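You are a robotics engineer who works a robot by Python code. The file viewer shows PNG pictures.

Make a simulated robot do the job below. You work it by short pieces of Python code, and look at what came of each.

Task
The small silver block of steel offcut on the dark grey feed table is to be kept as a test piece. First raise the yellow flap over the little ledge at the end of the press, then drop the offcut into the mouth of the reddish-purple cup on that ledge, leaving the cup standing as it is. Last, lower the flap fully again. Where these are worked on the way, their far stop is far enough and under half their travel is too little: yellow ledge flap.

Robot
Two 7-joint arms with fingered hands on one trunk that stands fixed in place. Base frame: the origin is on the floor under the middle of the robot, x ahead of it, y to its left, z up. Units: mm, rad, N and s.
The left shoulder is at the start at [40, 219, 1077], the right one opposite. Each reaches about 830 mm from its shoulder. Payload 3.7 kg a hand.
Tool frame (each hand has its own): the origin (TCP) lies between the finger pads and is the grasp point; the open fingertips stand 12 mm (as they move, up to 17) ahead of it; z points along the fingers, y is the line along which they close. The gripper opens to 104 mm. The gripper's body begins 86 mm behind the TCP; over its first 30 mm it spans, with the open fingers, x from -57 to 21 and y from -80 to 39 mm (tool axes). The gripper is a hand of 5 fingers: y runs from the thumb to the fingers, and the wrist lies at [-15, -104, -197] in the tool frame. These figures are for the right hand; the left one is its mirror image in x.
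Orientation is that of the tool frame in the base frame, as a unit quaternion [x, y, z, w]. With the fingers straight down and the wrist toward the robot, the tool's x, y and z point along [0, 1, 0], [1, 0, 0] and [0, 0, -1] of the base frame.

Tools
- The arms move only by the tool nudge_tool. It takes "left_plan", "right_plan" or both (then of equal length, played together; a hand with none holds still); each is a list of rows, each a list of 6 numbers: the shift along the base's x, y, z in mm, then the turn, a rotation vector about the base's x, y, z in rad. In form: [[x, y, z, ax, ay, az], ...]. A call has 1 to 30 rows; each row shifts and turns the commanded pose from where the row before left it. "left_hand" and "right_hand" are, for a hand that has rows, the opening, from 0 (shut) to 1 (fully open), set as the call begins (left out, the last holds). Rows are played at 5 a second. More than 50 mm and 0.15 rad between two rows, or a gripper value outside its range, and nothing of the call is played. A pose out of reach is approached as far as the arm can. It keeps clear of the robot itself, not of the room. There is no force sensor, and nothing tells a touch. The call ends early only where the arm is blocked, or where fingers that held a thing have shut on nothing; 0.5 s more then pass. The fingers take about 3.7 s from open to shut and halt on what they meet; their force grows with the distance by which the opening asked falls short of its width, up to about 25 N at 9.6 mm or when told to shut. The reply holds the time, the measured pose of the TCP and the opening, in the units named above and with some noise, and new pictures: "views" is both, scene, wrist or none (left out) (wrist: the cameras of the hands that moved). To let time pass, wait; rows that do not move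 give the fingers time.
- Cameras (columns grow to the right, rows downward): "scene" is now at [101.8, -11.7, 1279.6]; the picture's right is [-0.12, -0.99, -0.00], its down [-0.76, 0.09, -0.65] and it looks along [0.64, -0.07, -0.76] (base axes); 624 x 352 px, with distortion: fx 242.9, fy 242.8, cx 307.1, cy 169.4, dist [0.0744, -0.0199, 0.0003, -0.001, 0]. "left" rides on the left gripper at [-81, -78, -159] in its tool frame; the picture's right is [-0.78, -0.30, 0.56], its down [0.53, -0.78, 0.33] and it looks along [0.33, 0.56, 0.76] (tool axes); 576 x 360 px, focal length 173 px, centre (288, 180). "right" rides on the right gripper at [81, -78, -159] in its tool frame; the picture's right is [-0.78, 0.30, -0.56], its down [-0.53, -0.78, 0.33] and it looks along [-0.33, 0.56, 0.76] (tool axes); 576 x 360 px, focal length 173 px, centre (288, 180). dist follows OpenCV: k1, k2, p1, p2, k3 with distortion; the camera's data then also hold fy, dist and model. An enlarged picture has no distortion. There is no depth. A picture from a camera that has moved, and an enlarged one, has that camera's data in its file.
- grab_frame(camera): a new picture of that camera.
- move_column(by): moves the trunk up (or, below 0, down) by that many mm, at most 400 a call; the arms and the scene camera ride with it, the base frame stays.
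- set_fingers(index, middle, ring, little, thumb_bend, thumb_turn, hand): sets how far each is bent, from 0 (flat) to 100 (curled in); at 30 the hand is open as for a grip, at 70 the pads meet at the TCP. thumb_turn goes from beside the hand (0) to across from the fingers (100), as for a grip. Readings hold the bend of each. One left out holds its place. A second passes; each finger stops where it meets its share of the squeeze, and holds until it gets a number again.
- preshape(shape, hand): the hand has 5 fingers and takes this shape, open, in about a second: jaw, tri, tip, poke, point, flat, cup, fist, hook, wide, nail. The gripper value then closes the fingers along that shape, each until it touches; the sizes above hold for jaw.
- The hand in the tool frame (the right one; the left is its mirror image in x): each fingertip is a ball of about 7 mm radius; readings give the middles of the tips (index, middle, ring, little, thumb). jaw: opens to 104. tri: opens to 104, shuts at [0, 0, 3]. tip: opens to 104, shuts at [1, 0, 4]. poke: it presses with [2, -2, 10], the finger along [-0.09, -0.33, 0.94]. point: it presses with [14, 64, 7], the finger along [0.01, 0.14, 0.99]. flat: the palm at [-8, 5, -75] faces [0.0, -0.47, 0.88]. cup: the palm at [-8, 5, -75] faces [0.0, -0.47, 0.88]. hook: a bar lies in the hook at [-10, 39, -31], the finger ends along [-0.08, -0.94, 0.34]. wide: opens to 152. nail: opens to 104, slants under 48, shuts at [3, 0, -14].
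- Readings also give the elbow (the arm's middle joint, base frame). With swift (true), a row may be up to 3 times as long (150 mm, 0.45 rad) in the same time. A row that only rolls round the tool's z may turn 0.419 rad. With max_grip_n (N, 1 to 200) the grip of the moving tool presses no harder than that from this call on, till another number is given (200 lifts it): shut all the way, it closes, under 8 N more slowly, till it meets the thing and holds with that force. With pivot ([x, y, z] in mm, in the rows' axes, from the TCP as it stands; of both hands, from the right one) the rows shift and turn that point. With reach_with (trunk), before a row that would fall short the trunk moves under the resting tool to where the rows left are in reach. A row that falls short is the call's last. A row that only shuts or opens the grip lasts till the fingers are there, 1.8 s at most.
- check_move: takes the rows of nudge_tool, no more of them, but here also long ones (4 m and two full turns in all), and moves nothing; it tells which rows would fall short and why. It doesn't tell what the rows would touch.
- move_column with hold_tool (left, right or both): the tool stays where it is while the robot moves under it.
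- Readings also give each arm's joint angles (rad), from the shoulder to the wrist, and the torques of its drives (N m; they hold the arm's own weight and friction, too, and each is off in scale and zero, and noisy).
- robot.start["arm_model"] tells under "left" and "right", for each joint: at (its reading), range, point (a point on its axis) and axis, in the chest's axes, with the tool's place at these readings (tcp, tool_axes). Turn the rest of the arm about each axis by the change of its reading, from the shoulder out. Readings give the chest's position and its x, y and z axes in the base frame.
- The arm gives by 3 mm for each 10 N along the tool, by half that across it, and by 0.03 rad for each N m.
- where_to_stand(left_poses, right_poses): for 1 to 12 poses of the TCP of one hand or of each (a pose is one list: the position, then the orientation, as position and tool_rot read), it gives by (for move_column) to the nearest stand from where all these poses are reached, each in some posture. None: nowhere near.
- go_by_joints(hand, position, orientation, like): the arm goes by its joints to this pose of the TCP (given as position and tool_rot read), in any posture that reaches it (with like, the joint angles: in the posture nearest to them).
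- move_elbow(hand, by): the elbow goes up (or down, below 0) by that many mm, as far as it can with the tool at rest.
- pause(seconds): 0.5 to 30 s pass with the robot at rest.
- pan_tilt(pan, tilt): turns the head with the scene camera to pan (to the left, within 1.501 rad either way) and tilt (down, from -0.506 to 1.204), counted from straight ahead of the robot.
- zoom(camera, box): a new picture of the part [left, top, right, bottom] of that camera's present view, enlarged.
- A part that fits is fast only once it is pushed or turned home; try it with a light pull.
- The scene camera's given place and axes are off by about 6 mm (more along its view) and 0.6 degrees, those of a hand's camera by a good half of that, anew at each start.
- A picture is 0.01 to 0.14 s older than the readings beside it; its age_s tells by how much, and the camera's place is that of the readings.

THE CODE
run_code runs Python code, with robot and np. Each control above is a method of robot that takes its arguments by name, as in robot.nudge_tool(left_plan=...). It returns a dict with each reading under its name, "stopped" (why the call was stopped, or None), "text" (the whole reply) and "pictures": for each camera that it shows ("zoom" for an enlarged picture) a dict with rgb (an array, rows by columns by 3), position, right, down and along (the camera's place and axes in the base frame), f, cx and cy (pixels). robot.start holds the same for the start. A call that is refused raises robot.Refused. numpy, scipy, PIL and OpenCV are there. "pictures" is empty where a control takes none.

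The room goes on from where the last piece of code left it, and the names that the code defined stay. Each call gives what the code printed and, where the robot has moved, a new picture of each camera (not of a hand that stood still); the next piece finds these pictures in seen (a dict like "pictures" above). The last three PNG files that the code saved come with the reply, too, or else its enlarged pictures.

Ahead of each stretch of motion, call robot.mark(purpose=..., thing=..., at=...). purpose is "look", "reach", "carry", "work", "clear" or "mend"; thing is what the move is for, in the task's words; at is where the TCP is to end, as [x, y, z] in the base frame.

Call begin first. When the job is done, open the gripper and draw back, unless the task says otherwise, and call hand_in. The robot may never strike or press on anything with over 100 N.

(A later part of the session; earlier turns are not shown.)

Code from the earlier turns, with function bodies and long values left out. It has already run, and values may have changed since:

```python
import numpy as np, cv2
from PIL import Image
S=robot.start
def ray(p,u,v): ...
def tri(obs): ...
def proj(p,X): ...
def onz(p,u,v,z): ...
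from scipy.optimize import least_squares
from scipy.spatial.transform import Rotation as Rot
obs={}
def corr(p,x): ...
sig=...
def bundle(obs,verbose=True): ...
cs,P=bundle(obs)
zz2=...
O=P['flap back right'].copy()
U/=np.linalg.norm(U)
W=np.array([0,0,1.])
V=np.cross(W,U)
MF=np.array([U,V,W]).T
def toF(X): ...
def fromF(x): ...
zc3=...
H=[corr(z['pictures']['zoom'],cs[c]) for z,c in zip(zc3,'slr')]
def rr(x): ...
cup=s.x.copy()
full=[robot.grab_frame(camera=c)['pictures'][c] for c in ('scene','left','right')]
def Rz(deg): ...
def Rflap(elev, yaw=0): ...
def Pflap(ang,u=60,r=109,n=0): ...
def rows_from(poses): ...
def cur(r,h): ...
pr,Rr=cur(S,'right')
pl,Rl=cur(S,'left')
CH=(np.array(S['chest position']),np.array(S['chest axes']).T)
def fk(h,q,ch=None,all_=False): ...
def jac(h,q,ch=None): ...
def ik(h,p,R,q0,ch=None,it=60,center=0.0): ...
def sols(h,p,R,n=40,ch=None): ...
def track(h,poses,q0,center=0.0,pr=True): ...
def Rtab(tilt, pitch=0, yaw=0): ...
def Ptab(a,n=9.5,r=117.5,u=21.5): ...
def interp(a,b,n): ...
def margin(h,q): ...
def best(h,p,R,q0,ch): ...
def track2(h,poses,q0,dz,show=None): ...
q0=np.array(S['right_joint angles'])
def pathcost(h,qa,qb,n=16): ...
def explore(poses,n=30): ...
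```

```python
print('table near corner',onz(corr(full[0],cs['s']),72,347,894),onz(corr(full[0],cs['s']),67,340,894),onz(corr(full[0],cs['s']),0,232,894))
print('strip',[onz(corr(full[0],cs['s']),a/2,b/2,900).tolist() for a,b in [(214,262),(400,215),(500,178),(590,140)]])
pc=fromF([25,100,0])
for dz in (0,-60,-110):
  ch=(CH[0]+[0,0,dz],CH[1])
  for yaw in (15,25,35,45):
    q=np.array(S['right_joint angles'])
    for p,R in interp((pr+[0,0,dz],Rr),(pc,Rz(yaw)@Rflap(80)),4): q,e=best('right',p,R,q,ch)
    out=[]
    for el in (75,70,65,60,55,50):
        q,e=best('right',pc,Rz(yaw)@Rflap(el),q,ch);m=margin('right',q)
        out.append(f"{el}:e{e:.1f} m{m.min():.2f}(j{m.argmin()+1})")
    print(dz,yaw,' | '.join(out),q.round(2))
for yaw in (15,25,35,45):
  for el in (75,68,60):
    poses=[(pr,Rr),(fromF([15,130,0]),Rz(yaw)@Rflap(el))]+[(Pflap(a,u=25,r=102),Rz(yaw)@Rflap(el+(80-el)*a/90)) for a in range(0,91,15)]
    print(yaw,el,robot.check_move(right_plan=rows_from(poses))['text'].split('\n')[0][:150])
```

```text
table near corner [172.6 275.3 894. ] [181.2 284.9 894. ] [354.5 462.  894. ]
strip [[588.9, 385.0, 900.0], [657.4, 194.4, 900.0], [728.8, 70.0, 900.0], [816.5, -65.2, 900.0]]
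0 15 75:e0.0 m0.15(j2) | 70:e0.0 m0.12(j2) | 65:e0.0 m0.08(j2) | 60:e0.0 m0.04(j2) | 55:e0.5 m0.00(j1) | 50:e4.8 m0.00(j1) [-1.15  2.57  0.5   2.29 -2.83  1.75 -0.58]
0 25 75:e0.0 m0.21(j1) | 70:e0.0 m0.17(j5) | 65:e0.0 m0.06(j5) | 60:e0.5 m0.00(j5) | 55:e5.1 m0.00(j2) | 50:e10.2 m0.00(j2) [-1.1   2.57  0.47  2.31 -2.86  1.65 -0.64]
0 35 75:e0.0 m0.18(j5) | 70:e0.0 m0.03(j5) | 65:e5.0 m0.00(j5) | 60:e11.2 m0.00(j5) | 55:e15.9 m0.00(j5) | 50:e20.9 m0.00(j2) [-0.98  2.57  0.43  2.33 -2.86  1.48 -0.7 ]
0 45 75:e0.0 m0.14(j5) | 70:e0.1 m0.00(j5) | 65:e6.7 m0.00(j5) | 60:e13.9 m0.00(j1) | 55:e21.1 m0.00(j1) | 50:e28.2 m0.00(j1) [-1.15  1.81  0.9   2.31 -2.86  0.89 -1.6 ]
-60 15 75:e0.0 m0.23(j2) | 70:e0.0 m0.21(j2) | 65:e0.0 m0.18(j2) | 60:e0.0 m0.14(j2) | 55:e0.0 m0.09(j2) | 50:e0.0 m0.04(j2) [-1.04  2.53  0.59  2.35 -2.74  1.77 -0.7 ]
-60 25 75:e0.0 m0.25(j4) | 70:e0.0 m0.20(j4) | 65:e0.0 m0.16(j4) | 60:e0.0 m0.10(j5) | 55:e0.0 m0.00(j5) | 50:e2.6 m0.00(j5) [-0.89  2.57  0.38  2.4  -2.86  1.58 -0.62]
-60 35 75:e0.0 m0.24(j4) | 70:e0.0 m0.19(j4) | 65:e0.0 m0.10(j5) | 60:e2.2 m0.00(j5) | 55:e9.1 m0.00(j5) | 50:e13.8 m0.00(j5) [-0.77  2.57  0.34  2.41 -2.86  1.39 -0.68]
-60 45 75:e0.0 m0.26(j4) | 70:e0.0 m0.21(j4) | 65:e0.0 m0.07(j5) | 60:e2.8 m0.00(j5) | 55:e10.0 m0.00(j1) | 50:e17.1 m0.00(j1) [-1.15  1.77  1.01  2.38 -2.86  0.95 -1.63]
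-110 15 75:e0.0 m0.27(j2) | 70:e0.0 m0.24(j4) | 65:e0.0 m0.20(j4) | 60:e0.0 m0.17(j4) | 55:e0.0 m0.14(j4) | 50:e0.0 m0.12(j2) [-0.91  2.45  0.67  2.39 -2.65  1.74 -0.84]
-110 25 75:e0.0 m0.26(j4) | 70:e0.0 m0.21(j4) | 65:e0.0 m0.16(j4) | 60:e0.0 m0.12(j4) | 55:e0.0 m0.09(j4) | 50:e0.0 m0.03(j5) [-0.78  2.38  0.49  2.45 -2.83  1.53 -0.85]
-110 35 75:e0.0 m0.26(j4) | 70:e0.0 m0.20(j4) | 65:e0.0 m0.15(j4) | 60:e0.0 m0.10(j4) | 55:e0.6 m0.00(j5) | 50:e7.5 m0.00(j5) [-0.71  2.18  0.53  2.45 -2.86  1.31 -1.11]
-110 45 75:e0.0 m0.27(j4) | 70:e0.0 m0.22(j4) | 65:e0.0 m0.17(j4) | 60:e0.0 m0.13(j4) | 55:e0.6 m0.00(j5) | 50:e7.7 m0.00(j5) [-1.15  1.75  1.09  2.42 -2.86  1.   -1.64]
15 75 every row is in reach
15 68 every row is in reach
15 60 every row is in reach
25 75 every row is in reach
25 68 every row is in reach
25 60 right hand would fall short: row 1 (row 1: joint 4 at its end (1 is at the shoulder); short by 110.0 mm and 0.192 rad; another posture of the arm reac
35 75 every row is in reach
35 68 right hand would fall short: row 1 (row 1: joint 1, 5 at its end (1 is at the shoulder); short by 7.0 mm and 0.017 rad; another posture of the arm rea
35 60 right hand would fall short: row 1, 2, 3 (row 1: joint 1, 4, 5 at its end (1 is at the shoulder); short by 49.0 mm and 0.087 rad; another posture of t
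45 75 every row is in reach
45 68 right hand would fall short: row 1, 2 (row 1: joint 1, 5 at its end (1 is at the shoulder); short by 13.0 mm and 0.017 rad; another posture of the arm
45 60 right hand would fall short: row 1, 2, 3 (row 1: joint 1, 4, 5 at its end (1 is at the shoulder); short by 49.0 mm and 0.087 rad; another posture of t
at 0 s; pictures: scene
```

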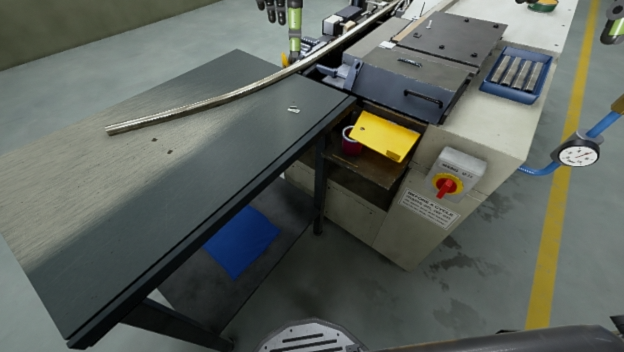

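```python
from scipy.interpolate import PchipInterpolator
def smooth(way,step=32,rstep=0.10,nmin=3,ease=True):
    # way: list of (p,R); returns poses along a rounded path with soft start and stop
    ps=np.array([w[0] for w in way]);rv=np.array([Rot.from_matrix(w[1]@way[0][1].T).as_rotvec() for w in way])
    d=np.maximum(np.linalg.norm(np.diff(ps,axis=0),axis=1)/step,np.linalg.norm(np.diff(rv,axis=0),axis=1)/rstep)+1e-6
    s=np.r_[0,np.cumsum(d)];f=PchipInterpolator(s,np.c_[ps,rv])
    n=min(30,max(nmin,int(np.ceil(s[-1]*1.3))));t=np.linspace(0,1,n+1)
    if ease: t=0.45*t+0.55*(0.5-0.5*np.cos(np.pi*t))
    return [(x[:3],Rot.from_rotvec(x[3:]).as_matrix()@way[0][1]) for x in f(t*s[-1])]
def tipsW(r,h):
    p,R=cur(r,h);return p+np.array(r[h+'_fingertips'])@R.T
def show(r,h):
    p,R=cur(r,h)
    print('t',r['t'],'stopped',r['stopped'],'\n tcp',p,toF(p),'w',r[h+'_width'],'bend',r[h+'_bend'],'\n q',r[h+'_joint angles'],'\n tau',r[h+'_joint torques'],'elbow',r[h+'_elbow'],'\n tips',r[h+'_fingertips'],'\n tipsF',toF(tipsW(r,h)).tolist(),'chest',r['chest position'])
YAW=15
Rg=Rz(YAW)@Rflap(58)
hover=fromF([21,113,48])
robot.mark(purpose='reach',thing='yellow ledge flap',at=fromF([24,88,0]).round().tolist())
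r=robot.move_column(by=-70)
show(r,'right');show(r,'left')
poses=smooth([cur(r,'right'),(hover,Rg)])
rows=rows_from(poses)
rest=[poses[-1],(fromF([19,113,0]),Rg),(fromF([24,88,0]),Rg)]+[(Pflap(a,u=19,r=108,n=-9)+25*(Rz(YAW)@Rflap(58+27*a/90))[:,1],Rz(YAW)@Rflap(58+27*a/90)) for a in range(15,91,15)]
c=robot.check_move(right_plan=rows+rows_from(rest))['text'];print(len(rows),c)
if c.startswith('every row'):
    r=robot.nudge_tool(right_plan=rows,right_hand=0.35);show(r,'right')
```

```text
t 1.4 stopped None 
 tcp [ 369.  -326.6 1104.7] [-93.8 142.7 254.2] w 103.6 bend [30.0, 30.0, 30.0, 30.0, 30.0, 97.0] 
 q [0.11, 2.121, 0.576, 1.897, -1.134, 1.4, -2.559] 
 tau [6.2, 9.69, 3.07, -4.71, -0.75, -0.63, -0.03] elbow [39.6, -483.1, 1184.6] 
 tips [[6.8, 58.2, 2.5], [-10.8, 58.5, 3.9], [-27.6, 59.1, 0.9], [-43.5, 56.3, -19.1], [0.1, -59.6, 2.1]] 
 tipsF [[-47.8, 106.4, 251.6], [-60.0, 93.8, 250.1], [-71.4, 81.4, 253.1], [-84.6, 72.1, 273.0], [-135.9, 184.8, 252.3]] chest [0.7, -0.9, 1008.2]
t 1.4 stopped None 
 tcp [ 510.6  -34.  1047.8] [212.9 250.4 197.3] w 103.7 bend [30.0, 30.0, 30.0, 30.0, 30.0, 97.0] 
 q [2.089, 0.161, -1.485, 1.381, -1.705, 1.609, -1.93] 
 tau [10.13, 2.87, 3.42, -1.6, -0.78, -0.22, 0.03] elbow [314.1, 251.3, 1167.9] 
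 tips [[-5.8, 57.7, 3.4], [10.7, 59.0, 3.9], [27.7, 60.0, -0.9], [43.5, 56.0, -18.6], [-0.4, -59.6, 1.8]] 
 tipsF [[249.7, 205.6, 193.8], [262.3, 216.4, 193.3], [275.0, 227.8, 198.2], [283.3, 241.8, 215.9], [170.3, 292.2, 195.6]] chest [0.7, -0.9, 1008.2]
10 every row is in reach
right fingertips at the last pose, as now bent (base frame): [[617.0, -377.0, 961.0], [610.0, -392.0, 960.0], [601.0, -406.0, 964.0], [590.0, -417.0, 983.0], [513.0, -323.0, 952.0]]
t 4.4 stopped None 
 tcp [ 470.2 -264.3  898.3] [ 21.9 115.5  47.8] w 37.1 bend [56.0, 56.0, 56.0, 56.0, 55.0, 100.0] 
 q [-0.801, 2.423, 0.709, 2.407, -2.454, 1.63, -0.908] 
 tau [11.05, 3.92, 3.08, -2.15, -1.21, 0.65, -0.03] elbow [230.1, -417.7, 1171.9] 
 tips [[5.3, 24.9, 4.4], [-11.1, 25.2, 3.3], [-27.2, 25.5, -0.5], [-41.6, 27.9, -12.0], [-0.2, -26.4, 2.6]] 
 tipsF [[33.1, 94.3, 57.3], [17.2, 90.4, 58.4], [1.2, 87.9, 61.8], [-13.7, 88.1, 72.8], [16.2, 135.7, 31.5]] chest [1.0, -2.1, 1006.6]
at 4 s; pictures: scene, right, left
```

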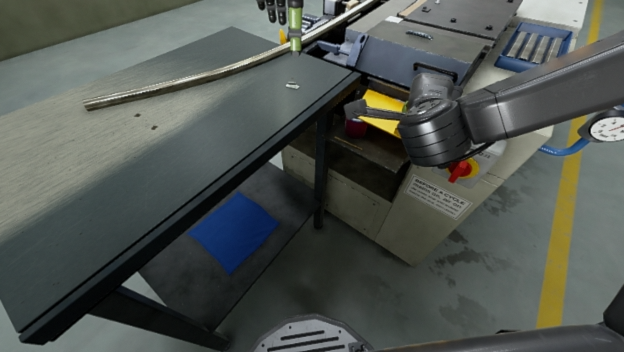

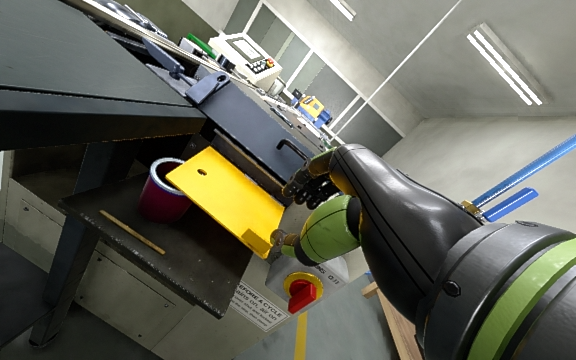

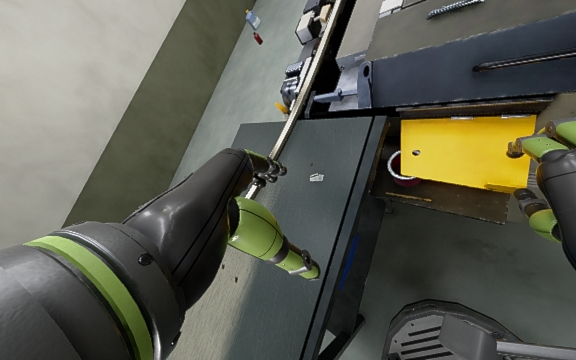

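```python
def Z(cam,box): return robot.zoom(camera=cam,box=box)['pictures']['zoom']
def flap_lines(a):
    f=lambda u,r,n:Pflap(a,u=u,r=r,n=n+1.3)
    return [[f(0,0,0),f(0,120.5,0),f(145,119,0),f(167,0,0)],[f(5,118,0),f(5,118,16),f(38,118,16),f(38,118,0)]]
def overlay(p,c,name,lines=(),balls=(),sc=2):
    pc_=corr(p,cs[c]);im=cv2.resize(p['rgb'],None,fx=sc,fy=sc,interpolation=cv2.INTER_CUBIC)
    px=lambda X:tuple(int(round(v)) for v in (proj(pc_,X)+.0)*sc)
    for L in lines:
        for a,b in zip(L,L[1:]): cv2.line(im,px(a),px(b),(255,0,0),1,cv2.LINE_AA)
    for X in balls:
        cv2.circle(im,px(X),int(sc*7*pc_['f']/((X-pc_['position'])@pc_['along'])),(0,255,255),1,cv2.LINE_AA)
    Image.fromarray(im).save(name)
R2=Z('right',[150,125,340,275]);L2=Z('left',[380,100,576,230]);L2o=Z('left',[292,160,342,194])
overlay(R2,'r','z0.png',flap_lines(0),tipsW(r,'right'));overlay(L2,'l','z1.png',flap_lines(0),tipsW(r,'right'))
overlay(L2o,'l','z2.png',[[P[k] for k in('o lb','o lf','o rf','o rb')],[P['rib l'],P['rib r']]])
```

```text
at 4 s; pictures: z0.png, z1.png, z2.png
```

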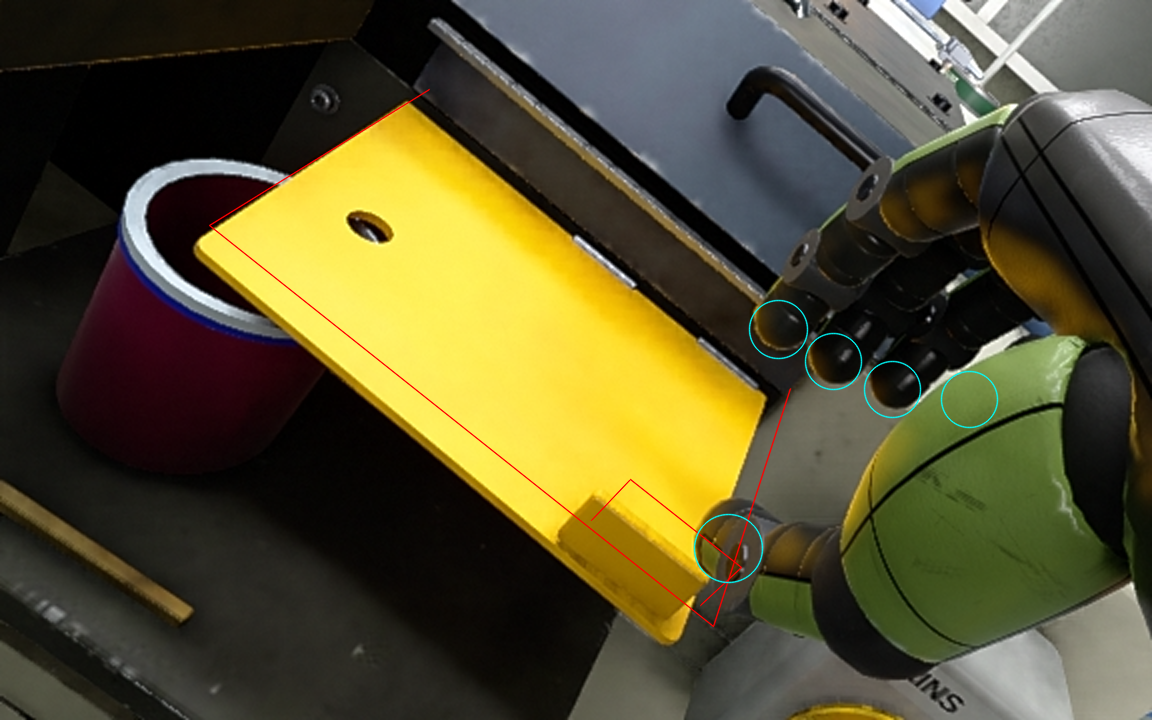

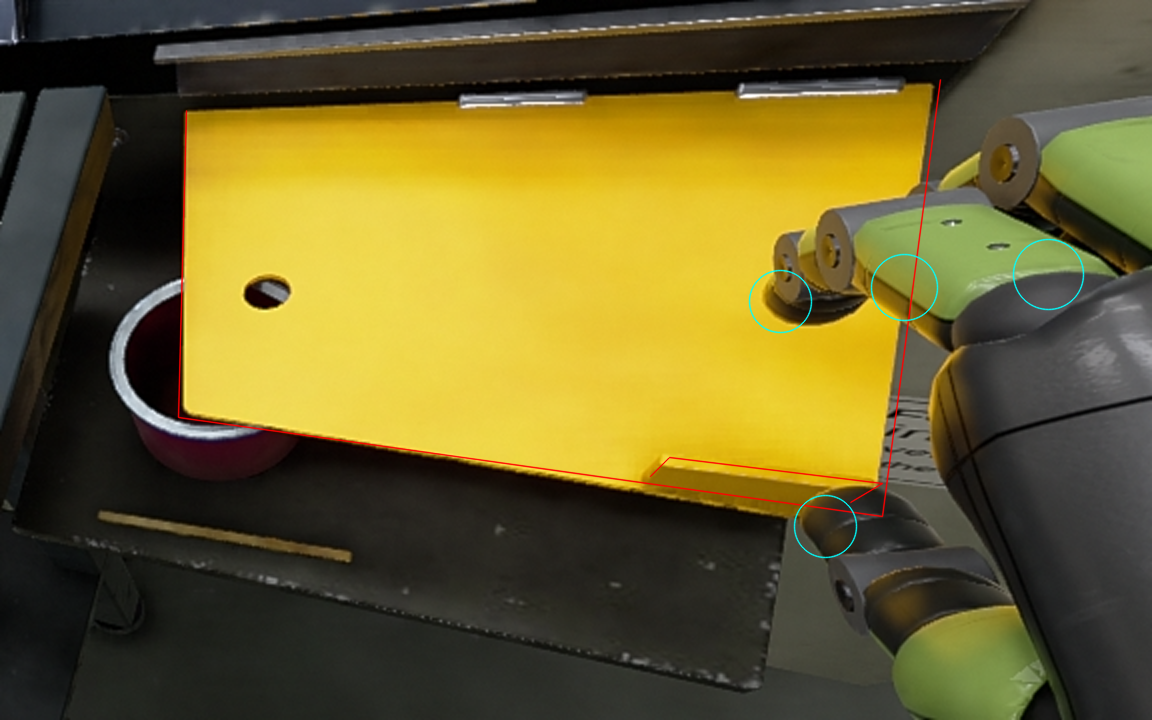

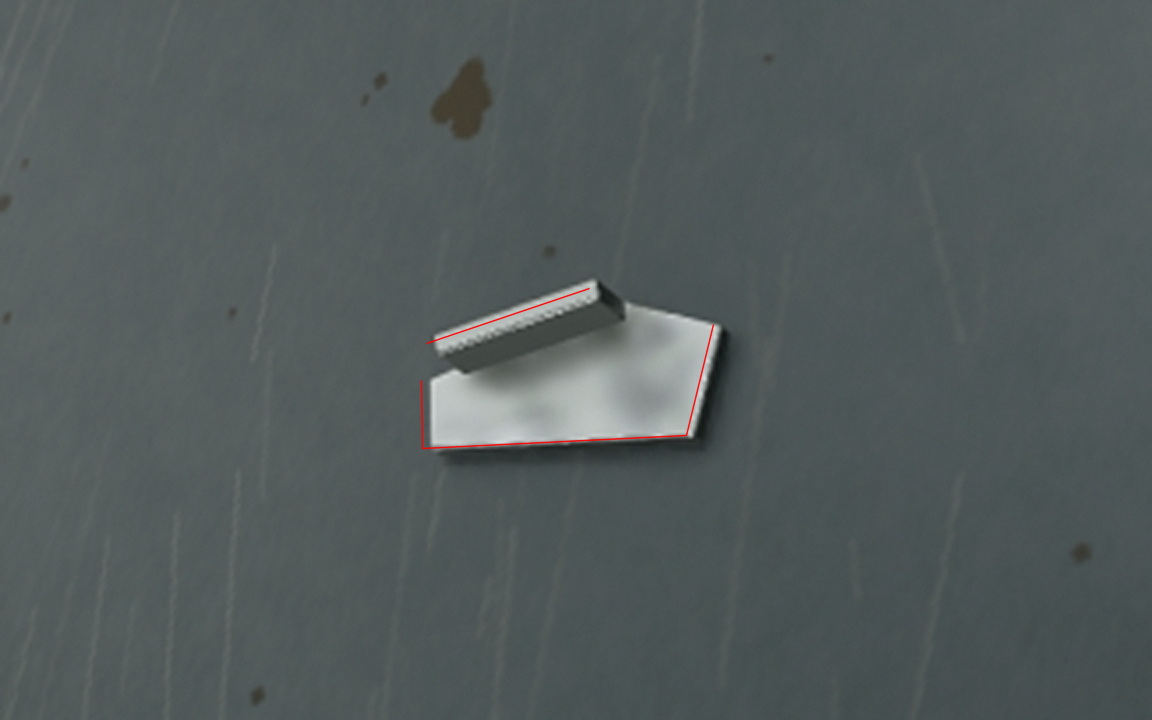

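```python
def addobs(c,p,d,sc=2):
    for k,q in d.items(): obs.setdefault(k,[]).append((c,p,q[0]/sc,q[1]/sc))
addobs('r',R2,{'flap back left':(409,100),'flap back right':(766,398),'hole':(369,227),'hinge1 l':(575,238),'hinge2 r':(755,386),'tab top l':(598,494),'stick r':(188,614),'flap front left':(193,243)})
addobs('l',L2,{'flap back left':(186,111),'flap back right':(932,83),'hole':(268,291),'hinge1 l':(460,101),'hinge2 r':(903,85),'tab top l':(664,458),'stick l':(99,515),'stick r':(350,555),'flap front left':(184,412)})
addobs('l',L2o,{'o lf':(431,448),'o lb':(431,380),'o rf':(692,435),'o rb':(721,325),'rib l':(436,342),'rib r':(596,286),'stain':(464,99),'dot':(380,80)})
known=[]  # (cam, pic, u, v, X, sigma mm, own hand?)
tw=tipsW(r,'right')
for i,q in [(0,(780,324)),(1,(836,358)),(2,(895,387))]: known.append(('r',R2,q[0]/2,q[1]/2,tw[i],1.5))
known+= [('l',L2,830/2,520/2,tw[4],2.5),('l',L2,792/2,292/2,tw[0],2.5)]
def vkey(c,p): return (c,)+tuple(np.round(np.array(p['position'])/12).astype(int))
def bundle2(verbose=True,drop=()):
    keys=[k for k in obs if len(obs[k])>1 and k not in drop]
    views=[]
    def vid(c,p):
        for i,(cc,pos) in enumerate(views):
            if cc==c and np.linalg.norm(pos-p['position'])<3: return i
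        views.append((c,np.array(p['position'])));return len(views)-1
    L=[(j,c,vid(c,p),{a:b for a,b in p.items() if a!='rgb'},u,v) for j,k in enumerate(keys) for c,p,u,v in obs[k]]
    K=[(c,vid(c,p),p,u,v,X,s) for c,p,u,v,X,s in known]
    nv=len(views);sv=np.array([.5,.5,.5,.002,.002,.002])
    X0=np.array([tri([o[1:] for o in obs[k]])[0] for k in keys])
    def un(x):
        return {c:x[6*i:6*i+6]*sig[c] for i,c in enumerate('slr')},x[18:18+6*nv].reshape(-1,6)*sv,x[18+6*nv:].reshape(-1,3)+X0
    def res(x):
        c_,vv,X=un(x);r_=[x[:18+6*nv]];cache={}
        for j,c,i,p,u,v in L:
            kk=(i,p['cx'],p['cy'])
            if kk not in cache: cache[kk]=corr(p,c_[c]+vv[i])
            e=(proj(cache[kk],X[j])-[u,v])/max(1.0,p['f']*0.0008);r_.append(e/(1+e@e/9)**.25)
        for c,i,p,u,v,Xk,s in K:
            r_.append((proj(corr(p,c_[c]+vv[i]),Xk)-[u,v])/p['f']*np.linalg.norm(Xk-p['position'])/s)
        return np.concatenate(r_)
    s=least_squares(res,np.zeros(18+6*nv+X0.size),diff_step=None,max_nfev=15)
    c_,vv,X=un(s.x);Pn=dict(zip(keys,X))
    if verbose:
        print('cost',s.cost)
        for c in c_: print(c,np.round(c_[c][:3],1),np.round(c_[c][3:],4))
        for v_,w_ in zip(views,vv): print(v_[0],w_[:3].round(1),w_[3:].round(4))
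        for k in keys: print(k,Pn[k].round(1),toF(Pn[k]))
    return c_,Pn
cs,P=bundle2(drop=('ledge front left','ledge front right'))
overlay(R2,'r','z0.png',flap_lines(0),tipsW(r,'right'))
```

```text
cost 25.32982497063306
s [-1.2  5.  -9.1] [-0.009   0.0006  0.0078]
l [ 0.1  1.4 -2. ] [-0.0002 -0.0028 -0.0013]
r [ 0.2 -0.1  8.1] [ 0.0006  0.0009 -0.0046]
s [-0.   0.1 -0. ] [-0.0007  0.0001  0.0006]
l [ 0.2 -0.1  0.2] [ 0.0005 -0.0005 -0.0002]
r [-0. -0. -0.] [ 0.0004 -0.0012 -0.0004]
r [0.1 0.  0.1] [-0.0002  0.0014 -0.0007]
l [-0.2  0.1 -0.3] [-0.0006 -0.0002 -0.0001]
flap back left [ 662.1 -245.2  837.3] [171.5  -6.2 -13.2]
flap back right [ 541.2 -366.4  836.7] [  0.3  -6.9 -13.8]
flap front right [ 451.3 -277.4  835.9] [ -0.7 119.6 -14.6]
flap front left [ 560.1 -177.   837.7] [147.3 114.1 -12.8]
hole [ 583.7 -221.1  836.9] [132.9  66.2 -13.6]
stick l [ 564.4 -139.5  764.4] [176.6 137.7 -86.1]
stick r [ 508.9 -199.7  765.5] [ 94.9 134.1 -85. ]
hinge1 l [ 607.8 -299.9  837.5] [ 94.4  -6.7 -13. ]
hinge2 r [ 544.1 -361.8  838.4] [  5.6  -5.7 -12.1]
tab top l [ 482.3 -252.2  854.5] [ 39.  115.6   4. ]
tab top r [ 458.7 -276.9  853.9] [  4.9 114.7   3.4]
o lf [630.7 -21.5 883.8] [306.8 174.6  33.3]
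o lb [637.3 -24.8 884.5] [309.2 167.6  34. ]
o rf [614.7 -47.1 884.4] [277.5 167.8  33.9]
o rb [623.8 -54.7 884.3] [278.6 155.9  33.8]
rib l [636.8 -28.9 890.9] [306.  165.1  40.4]
rib r [630.9 -46.8 891.8] [289.2 156.5  41.3]
stain [667.4 -41.  881.5] [319.2 135.   31. ]
dot [675.9 -33.6 881.8] [330.4 134.2  31.3]
at 4 s; pictures: z0.png
```

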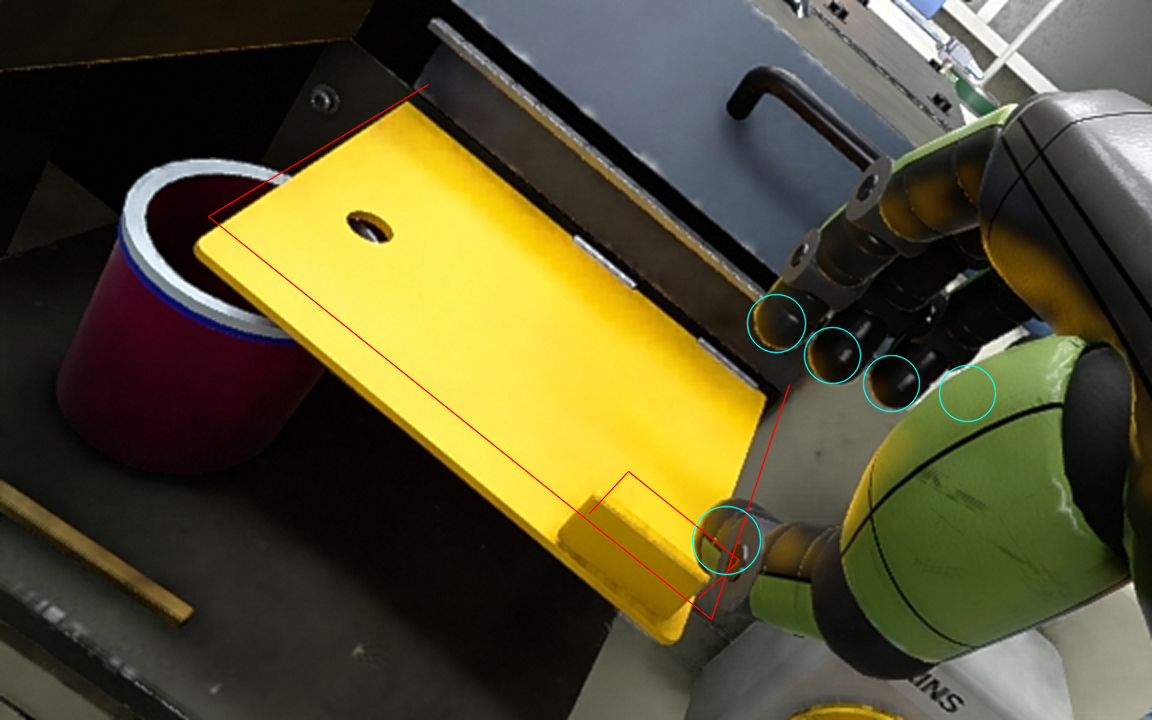

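```python
def setframe():
    global O,U,V,MF
    O=P['flap back right'].copy();O[2]=np.mean([P[k][2] for k in('flap back right','flap back left','hole')])
    U=P['flap back left']-O;U[2]=0;U/=np.linalg.norm(U);V=np.cross(W,U);MF=np.array([U,V,W]).T
setframe()
for k in P: print(k,toF(P[k]),[ (proj(corr(p,cs[c]),P[k])-[u,v]).round(1).tolist() for c,p,u,v in obs[k]])
def flap_lines(a):
    f=lambda u,r,n:Pflap(a,u=u,r=r,n=n+1.3)
    return [[f(0,0,0),f(0,124,0),f(147.5,123,0),f(171,0,0)],[f(5,121.5,0),f(5,121.5,17),f(38.5,121.5,17),f(38.5,121.5,0)]]
def remeasure():
    global cup,H
    G=[corr(z['pictures']['zoom'],cs[c]) for z,c in zip(zz2,'slr')]
    e={'table corner top':[(347,223),(262,336),(525,137)],'bar left':[(405,243),(353,311),(560,193)],'bar right':[(666,350),(935,309),(639,421)],
    'cover low right':[(706,345),(1035,280),(657,437)],'cover top right':[(778,214),None,(767,394)],'handle l top':[(582,208),(655,185),(659,279)],'handle r top':[(720,256),(1075,150),(698,397)],'table frame':[(378,237),(318,337),(535,170)]}
    for k,v in e.items():
        X,r_=tri([(p,q[0]/2-.25,q[1]/2-.25) for p,q in zip(G,v) if q]);print(k,X,toF(X),r_)
    H=[corr(z['pictures']['zoom'],cs[c]) for z,c in zip(zc3,'slr')]
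    s=least_squares(rr,[570,-185,835,28]);cup=s.x;print('cup',s.x.round(1),toF(s.x[:3]))
remeasure()
def circ(c,r_): return [c[:3]+r_*np.array([np.cos(t),np.sin(t),0]) for t in np.linspace(0,2*np.pi,40)]
hl=[fromF([79,-22,87]),fromF([-9,-17,92])]
overlay(R2,'r','z0.png',flap_lines(0)+[circ(cup,cup[3]),hl],tipsW(r,'right'));overlay(L2,'l','z1.png',flap_lines(0)+[circ(cup,cup[3])],tipsW(r,'right'))
```

```text
flap back left [171.2  -0.    0.3] [[0.4, 0.3], [0.1, -0.3], [-0.7, -0.7], [0.5, 0.6], [-0.2, 0.6]]
flap back right [ 0.   0.  -0.3] [[0.3, 0.9], [-1.3, -0.5], [-1.2, 0.5], [1.0, -0.0], [0.0, 0.3]]
flap front right [ -0.5 126.5  -1. ] [[0.0, 0.5], [-1.1, -0.2], [-0.4, 0.3]]
flap front left [147.5 120.4   0.7] [[1.0, -0.1], [-0.6, -1.9], [-2.1, 0.7], [0.9, 0.5], [-0.2, 0.7]]
hole [132.9  72.5  -0. ] [[0.1, 0.9], [-0.6, 0.2], [-0.6, 0.1], [1.6, 0.3], [-0.9, 0.5]]
stick l [176.9 143.8 -72.6] [[-0.3, 0.2], [-0.6, -0.2], [-0.8, 0.4], [0.0, 0.6]]
stick r [ 95.2 140.6 -71.5] [[-0.2, 1.0], [-0.8, -0.3], [-0.8, -0.4], [1.5, 0.0], [0.1, 0.6]]
hinge1 l [94.1 -0.2  0.5] [[-0.1, 1.5], [-0.5, -1.0], [-2.5, 0.5], [1.0, 0.0], [-0.3, -0.3]]
hinge2 r [5.3 1.1 1.4] [[0.3, 1.5], [-1.3, -0.5], [-1.3, -0.4], [2.3, 0.9], [-0.4, -0.2]]
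tab top l [ 39.2 122.3  17.5] [[0.6, 0.5], [-0.3, -0.4], [-0.3, -0.4], [0.6, 0.0], [-0.2, 1.1]]
tab top r [  5.1 121.6  17. ] [[-0.3, 1.4], [-0.4, -0.1], [-0.1, -1.2]]
o lf [307.3 180.2  46.9] [[-0.3, 1.2], [-0.3, -1.1], [-4.7, -0.7], [-1.1, 1.2]]
o lb [309.7 173.2  47.5] [[0.8, 2.5], [-0.0, -2.1], [-5.2, -1.3], [-1.3, 1.5]]
o rf [277.9 173.5  47.4] [[-0.3, 2.0], [-0.3, -1.6], [-4.6, -1.4], [-0.5, 1.4]]
o rb [279.  161.6  47.3] [[0.4, 2.3], [-0.1, -1.1], [-4.0, -1.3], [-1.3, 1.4]]
rib l [306.4 170.7  53.9] [[0.2, 2.5], [0.2, -0.7], [-3.5, -2.2], [-1.2, 1.7]]
rib r [289.6 162.2  54.8] [[0.2, 1.7], [-0.5, -1.6], [-3.6, -1.5], [-0.9, 2.4]]
stain [319.4 140.5  44.6] [[1.3, 2.4], [-0.4, -1.5], [-4.2, -1.2], [-1.5, 1.6]]
dot [330.7 139.7  44.8] [[0.7, 2.1], [-0.2, -1.6], [-4.3, -1.2], [-1.3, 1.6]]
table corner top [ 679.1 -199.5  883.1] [215.5  20.2  46.1] [0.2, 0.2, 0.3]
bar left [ 669.5 -240.7  868.9] [179.6  -2.1  31.9] [0.9, 1.0, 1.5]
bar right [ 540.1 -372.   867.3] [-4.8 -3.2 30.3] [1.0, 1.0, 1.2]
cover low right [ 530.1 -386.8  878.9] [-22.3  -6.6  41.9] [0.7, 0.8, 0.7]
cover top right [ 573.2 -428.2  938.2] [-21.2 -66.3 101.2] [0.2, 0.2]
handle l top [ 612.2 -326.   925. ] [ 78.7 -21.8  88. ] [1.2, 1.4, 0.9]
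handle r top [ 545.4 -383.8  931.7] [ -9.4 -15.3  94.7] [2.1, 0.8, 1.5]
table frame [ 661.4 -217.8  881.6] [190.1  19.8  44.6] [0.9, 0.6, 0.4]
cup [ 577.1 -198.2  828.7   29.8] [144.4  93.4  -8.3]
at 4 s; pictures: z0.png, z1.png
```

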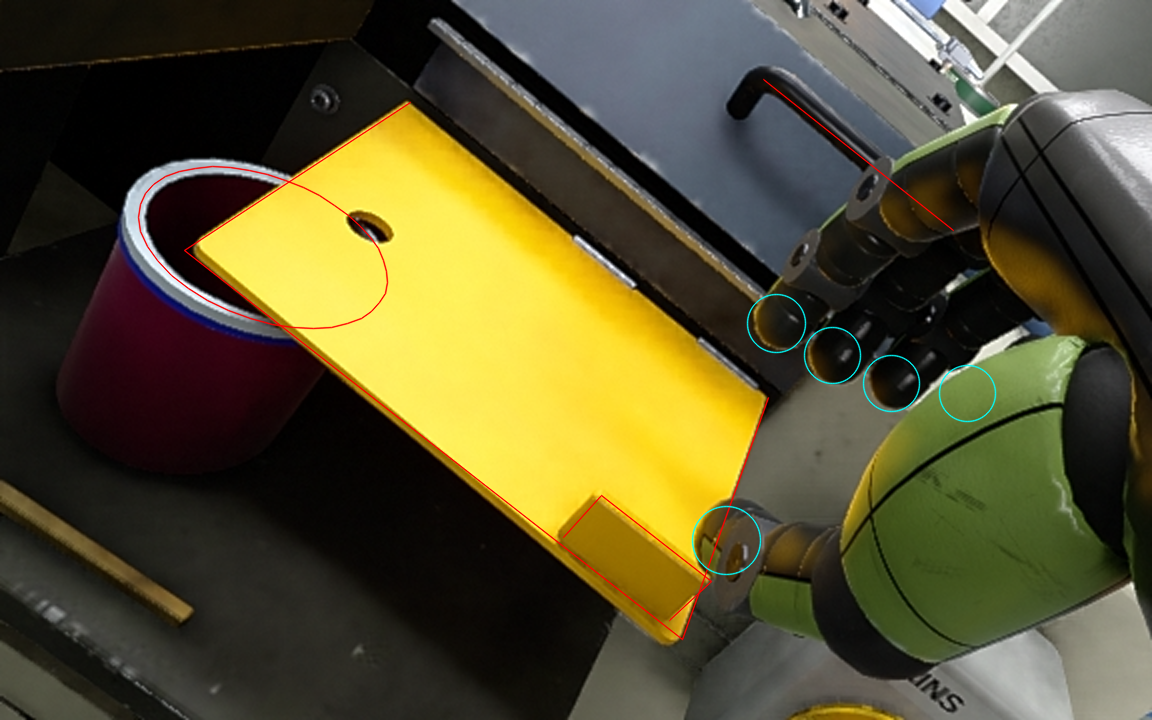

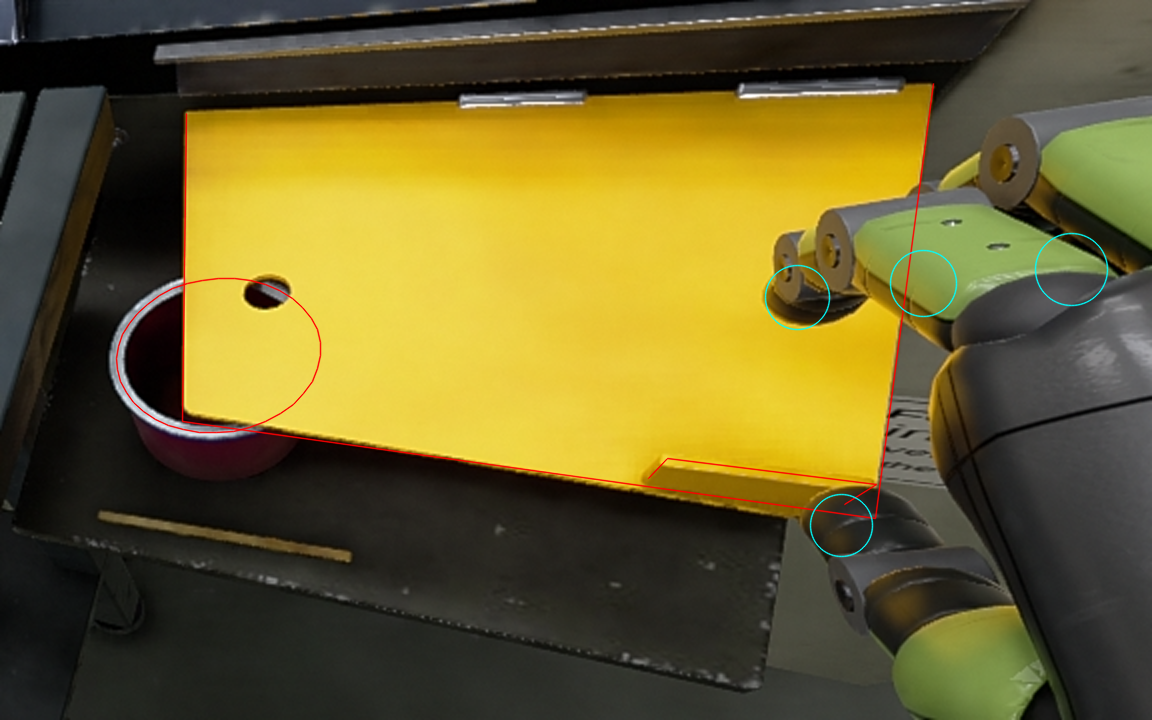

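```python
def rd(h,n=5):
    # averaged pose from readings while standing
    rs=[robot.grab_frame(camera=h) for _ in range(n)]
    return rs
g=robot.grab_frame(camera='right');print([k for k in g])
cmdR=(hover,Rg)
def go(h,way,start,hand=None,check=True,**kw):
    sk={k:kw.pop(k) for k in('step','rstep','nmin','ease') if k in kw}
    poses=smooth([start]+way,**sk);rows=rows_from(poses)
    if check:
        c=robot.check_move(**{h+'_plan':rows})['text']
        if not c.startswith('every row'): raise RuntimeError(c)
    a={h+'_plan':rows}
    if hand is not None:a[h+'_hand']=hand
    return robot.nudge_tool(**a,**kw)
robot.mark(purpose='reach',thing='yellow ledge flap',at=fromF([25,93,2]).round().tolist())
tgt=(fromF([24,116,2]),Rg)
r=go('right',[tgt],cur(r,'right'),step=16);cmdR=tgt
show(r,'right')
R3=Z('right',[130,110,340,270]);L3=Z('left',[430,135,576,235])
overlay(R3,'r','z0.png',flap_lines(0),tipsW(r,'right'));overlay(L3,'l','z1.png',flap_lines(0),tipsW(r,'right'))
```

```text
['stopped', 'text', 'taken', 'pictures']
t 5.8 stopped None 
 tcp [ 476.6 -268.7  837.5] [ 23.5 114.7   0.5] w 37.1 bend [56.0, 56.0, 56.0, 56.0, 55.0, 100.0] 
 q [-0.972, 2.484, 0.628, 2.365, -2.608, 1.653, -0.764] 
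 tau [11.37, 2.3, 3.02, -1.44, -1.24, 0.71, -0.05] elbow [261.9, -405.6, 1140.4] 
 tips [[5.3, 24.9, 4.4], [-11.1, 25.2, 3.3], [-27.2, 25.5, -0.5], [-41.6, 27.9, -12.0], [-0.2, -26.4, 2.6]] 
 tipsF [[34.6, 93.4, 10.0], [18.7, 89.5, 11.1], [2.7, 87.1, 14.5], [-12.3, 87.4, 25.5], [18.0, 134.9, -15.7]] chest [1.3, -2.1, 1006.6]
at 6 s; pictures: scene, right, z0.png, z1.png
```

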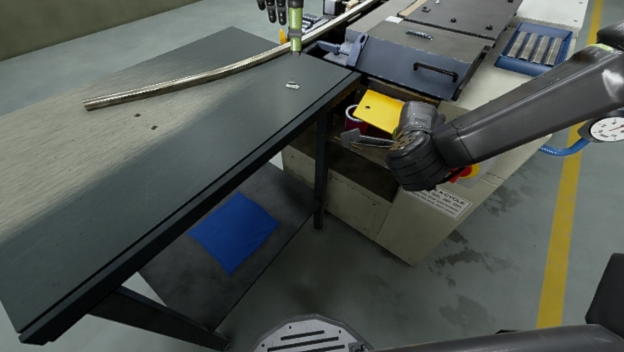

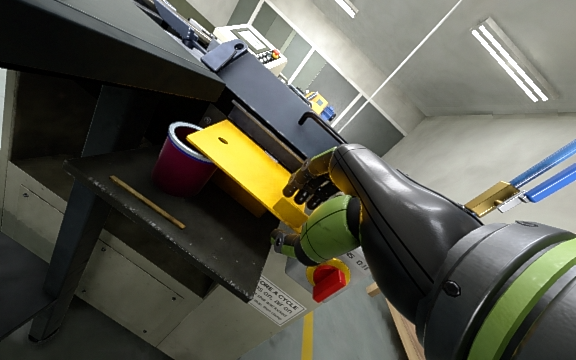

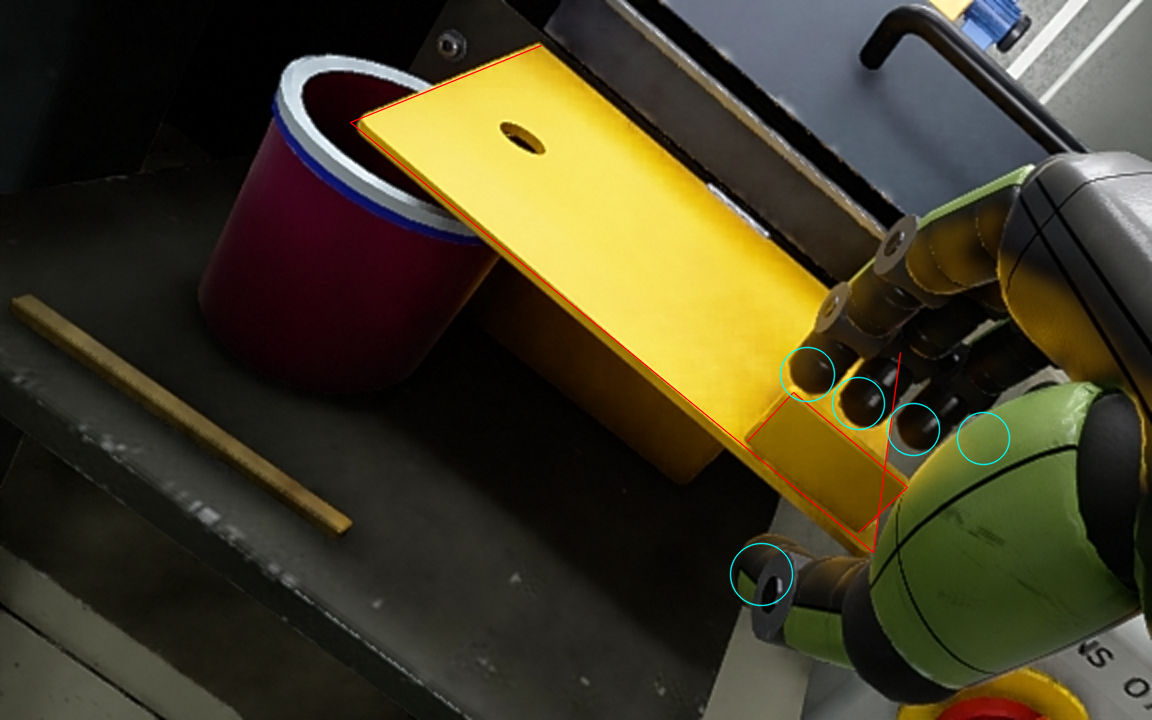

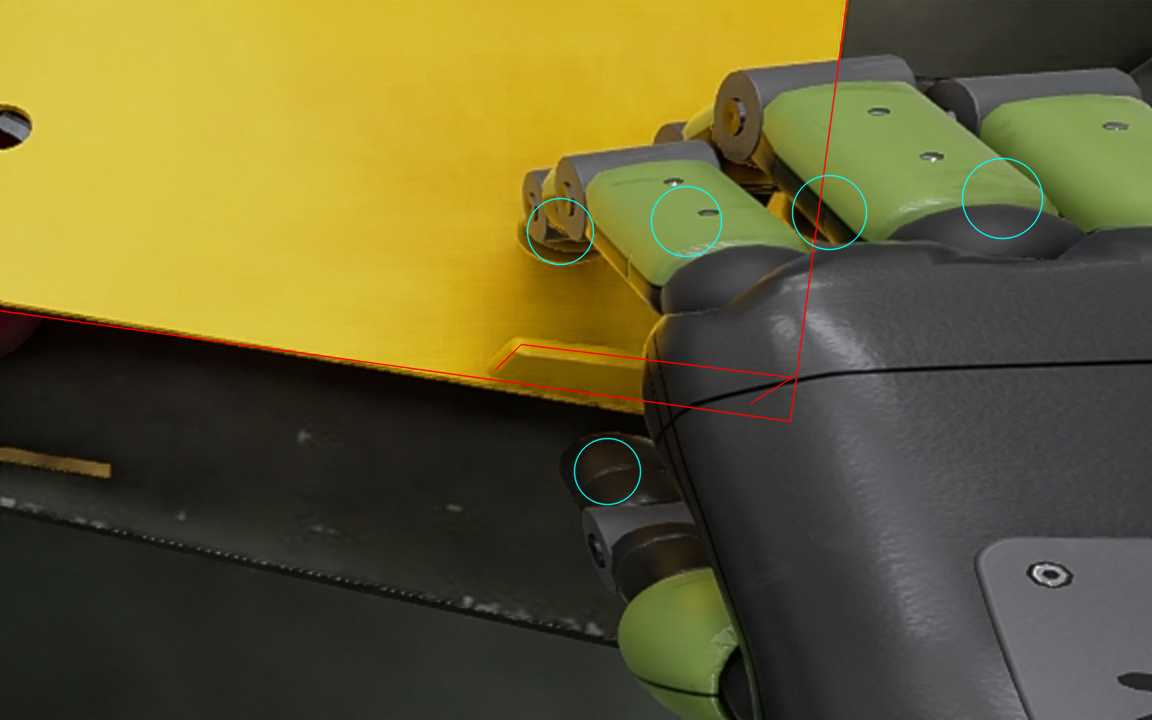

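```python
def onplane(p,c,u,v,axis,val):
    o,d=ray(corr(p,cs[c]),u,v);o=(o-O)@MF;d=d@MF;return (o+d*(val-o[axis])/d[axis]).round(1)
for q in [(685,485),(480,322),(722,452)]:
    print(q,onplane(R3,'r',q[0]/2,q[1]/2,1,0),onplane(R3,'r',q[0]/2,q[1]/2,0,0))
pp,RR=cur(r,'right')
for nm,a,b in [('thumb joint',(771,593),(597,548)),('index dip',(833,308),(534,203)),('index pip',(896,243),(566,197))]:
    X,e_=tri([(corr(R3,cs['r']),a[0]/2,a[1]/2),(corr(L3,cs['l']),b[0]/2,b[1]/2)]);print(nm,toF(X),((X-pp)@RR).round(1),e_)
print('cup base',[onplane(R3,'r',a/2,b/2,2,-76).tolist() for a,b in [(200,305),(260,365),(350,392)]])
q_=Z('right',[140,110,320,250]);im=(255*(q_['rgb']/255.)**0.5).astype(np.uint8)
Image.fromarray(im).resize((1152,720)).save('z0.png')
```

```text
(685, 485) [  25.4    0.  -107.1] [   0.  -186.3 -241.1]
(480, 322) [ 133.     0.  -107.5] [  0.  522.6 269.2]
(722, 452) [ 23.5   0.  -83.2] [   0.  -164.  -186.9]
thumb joint [ 20.5 155.1  -2.4] [  7.4 -35.3 -18.8] [0.1, 0.1]
index dip [41.8 96.5 29.1] [ 13.   34.1 -12.4] [0.2, 0.2]
index pip [ 42.4 106.1  53.6] [ 16.   39.4 -38. ] [0.1, 0.1]
cup base [[164.2, 112.0, -76.0], [142.2, 115.6, -76.0], [124.0, 104.3, -76.0]]
at 6 s; pictures: z0.png
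```

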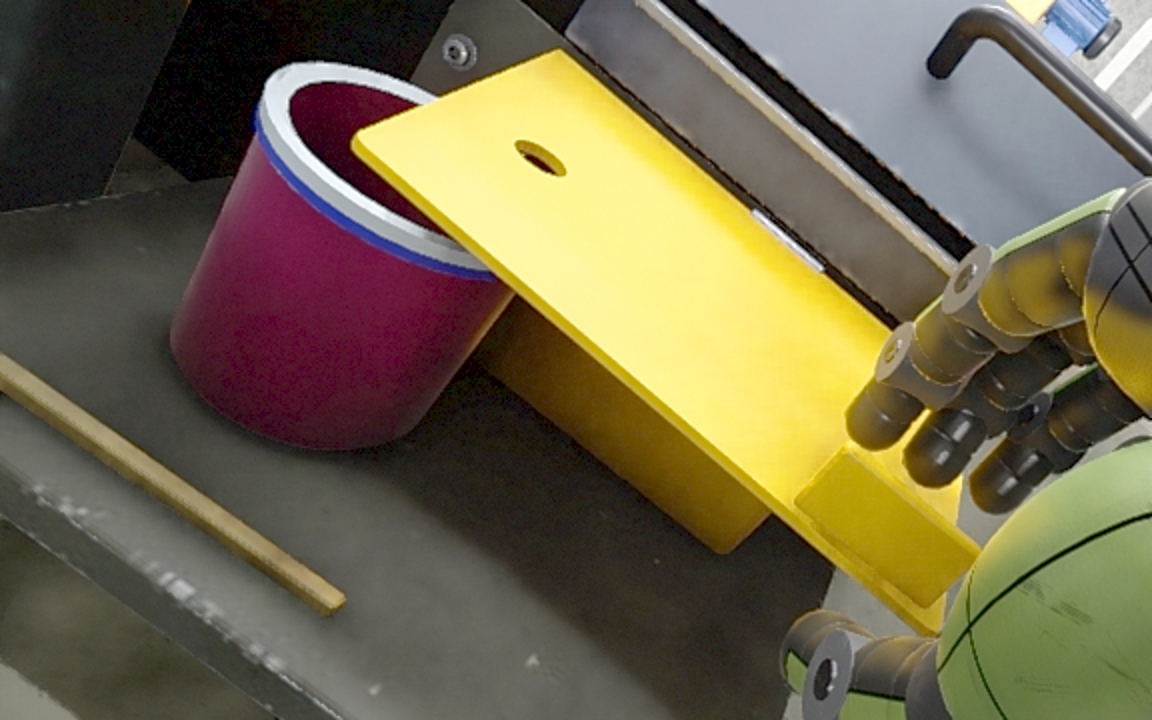

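```python
HW=-1.5
THUMB=np.array([-0.2,-26.4,2.6])
def elev(a): return float(np.interp(a,[0,15,45,90],[58,59,67,88]))
def up_pose(a):
    el=elev(a);sl=np.radians(max(0,33+el-58-a));R=Rz(YAW)@Rflap(el)
    n=-(1.5+7.5/np.cos(sl)+12.5*np.tan(sl))
    return Pflap(a,u=20,r=113,n=n)-R@THUMB,R
print(toF(up_pose(2)[0]),toF(up_pose(15)[0]),toF(up_pose(85)[0]))
robot.mark(purpose='work',thing='yellow ledge flap',at=up_pose(80)[0].round().tolist())
r=go('right',[up_pose(2.5),up_pose(8),up_pose(16)],cur(r,'right'),step=10)
show(r,'right')
R4=Z('right',[110,110,340,290]);L4=Z('left',[380,90,576,230])
overlay(R4,'r','z0.png',flap_lines(16)+[circ(cup,cup[3])],tipsW(r,'right'));overlay(L4,'l','z1.png',flap_lines(16),tipsW(r,'right'))
```

```text
[25.6 93.3  0.8] [25.7 92.2 30.3] [ 27.   -6.4 114.9]
t 7.6 stopped None 
 tcp [ 493.8 -282.7  871.3] [25.8 92.6 34.3] w 35.6 bend [56.0, 56.0, 56.0, 56.0, 57.0, 100.0] 
 q [-0.85, 2.409, 0.635, 2.318, -2.534, 1.531, -0.911] 
 tau [11.54, 3.16, 3.33, -3.01, -1.67, 0.73, -0.05] elbow [234.2, -423.5, 1159.7] 
 tips [[5.3, 24.9, 4.4], [-11.1, 25.2, 3.3], [-27.2, 25.5, -0.5], [-41.6, 27.9, -12.0], [0.6, -25.4, 3.2]] 
 tipsF [[36.9, 71.1, 43.2], [21.0, 67.2, 44.4], [5.0, 64.8, 47.8], [-9.9, 64.8, 59.0], [21.2, 112.3, 18.6]] chest [2.1, -1.0, 1008.7]
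at 8 s; pictures: scene, right, z0.png, z1.png
```

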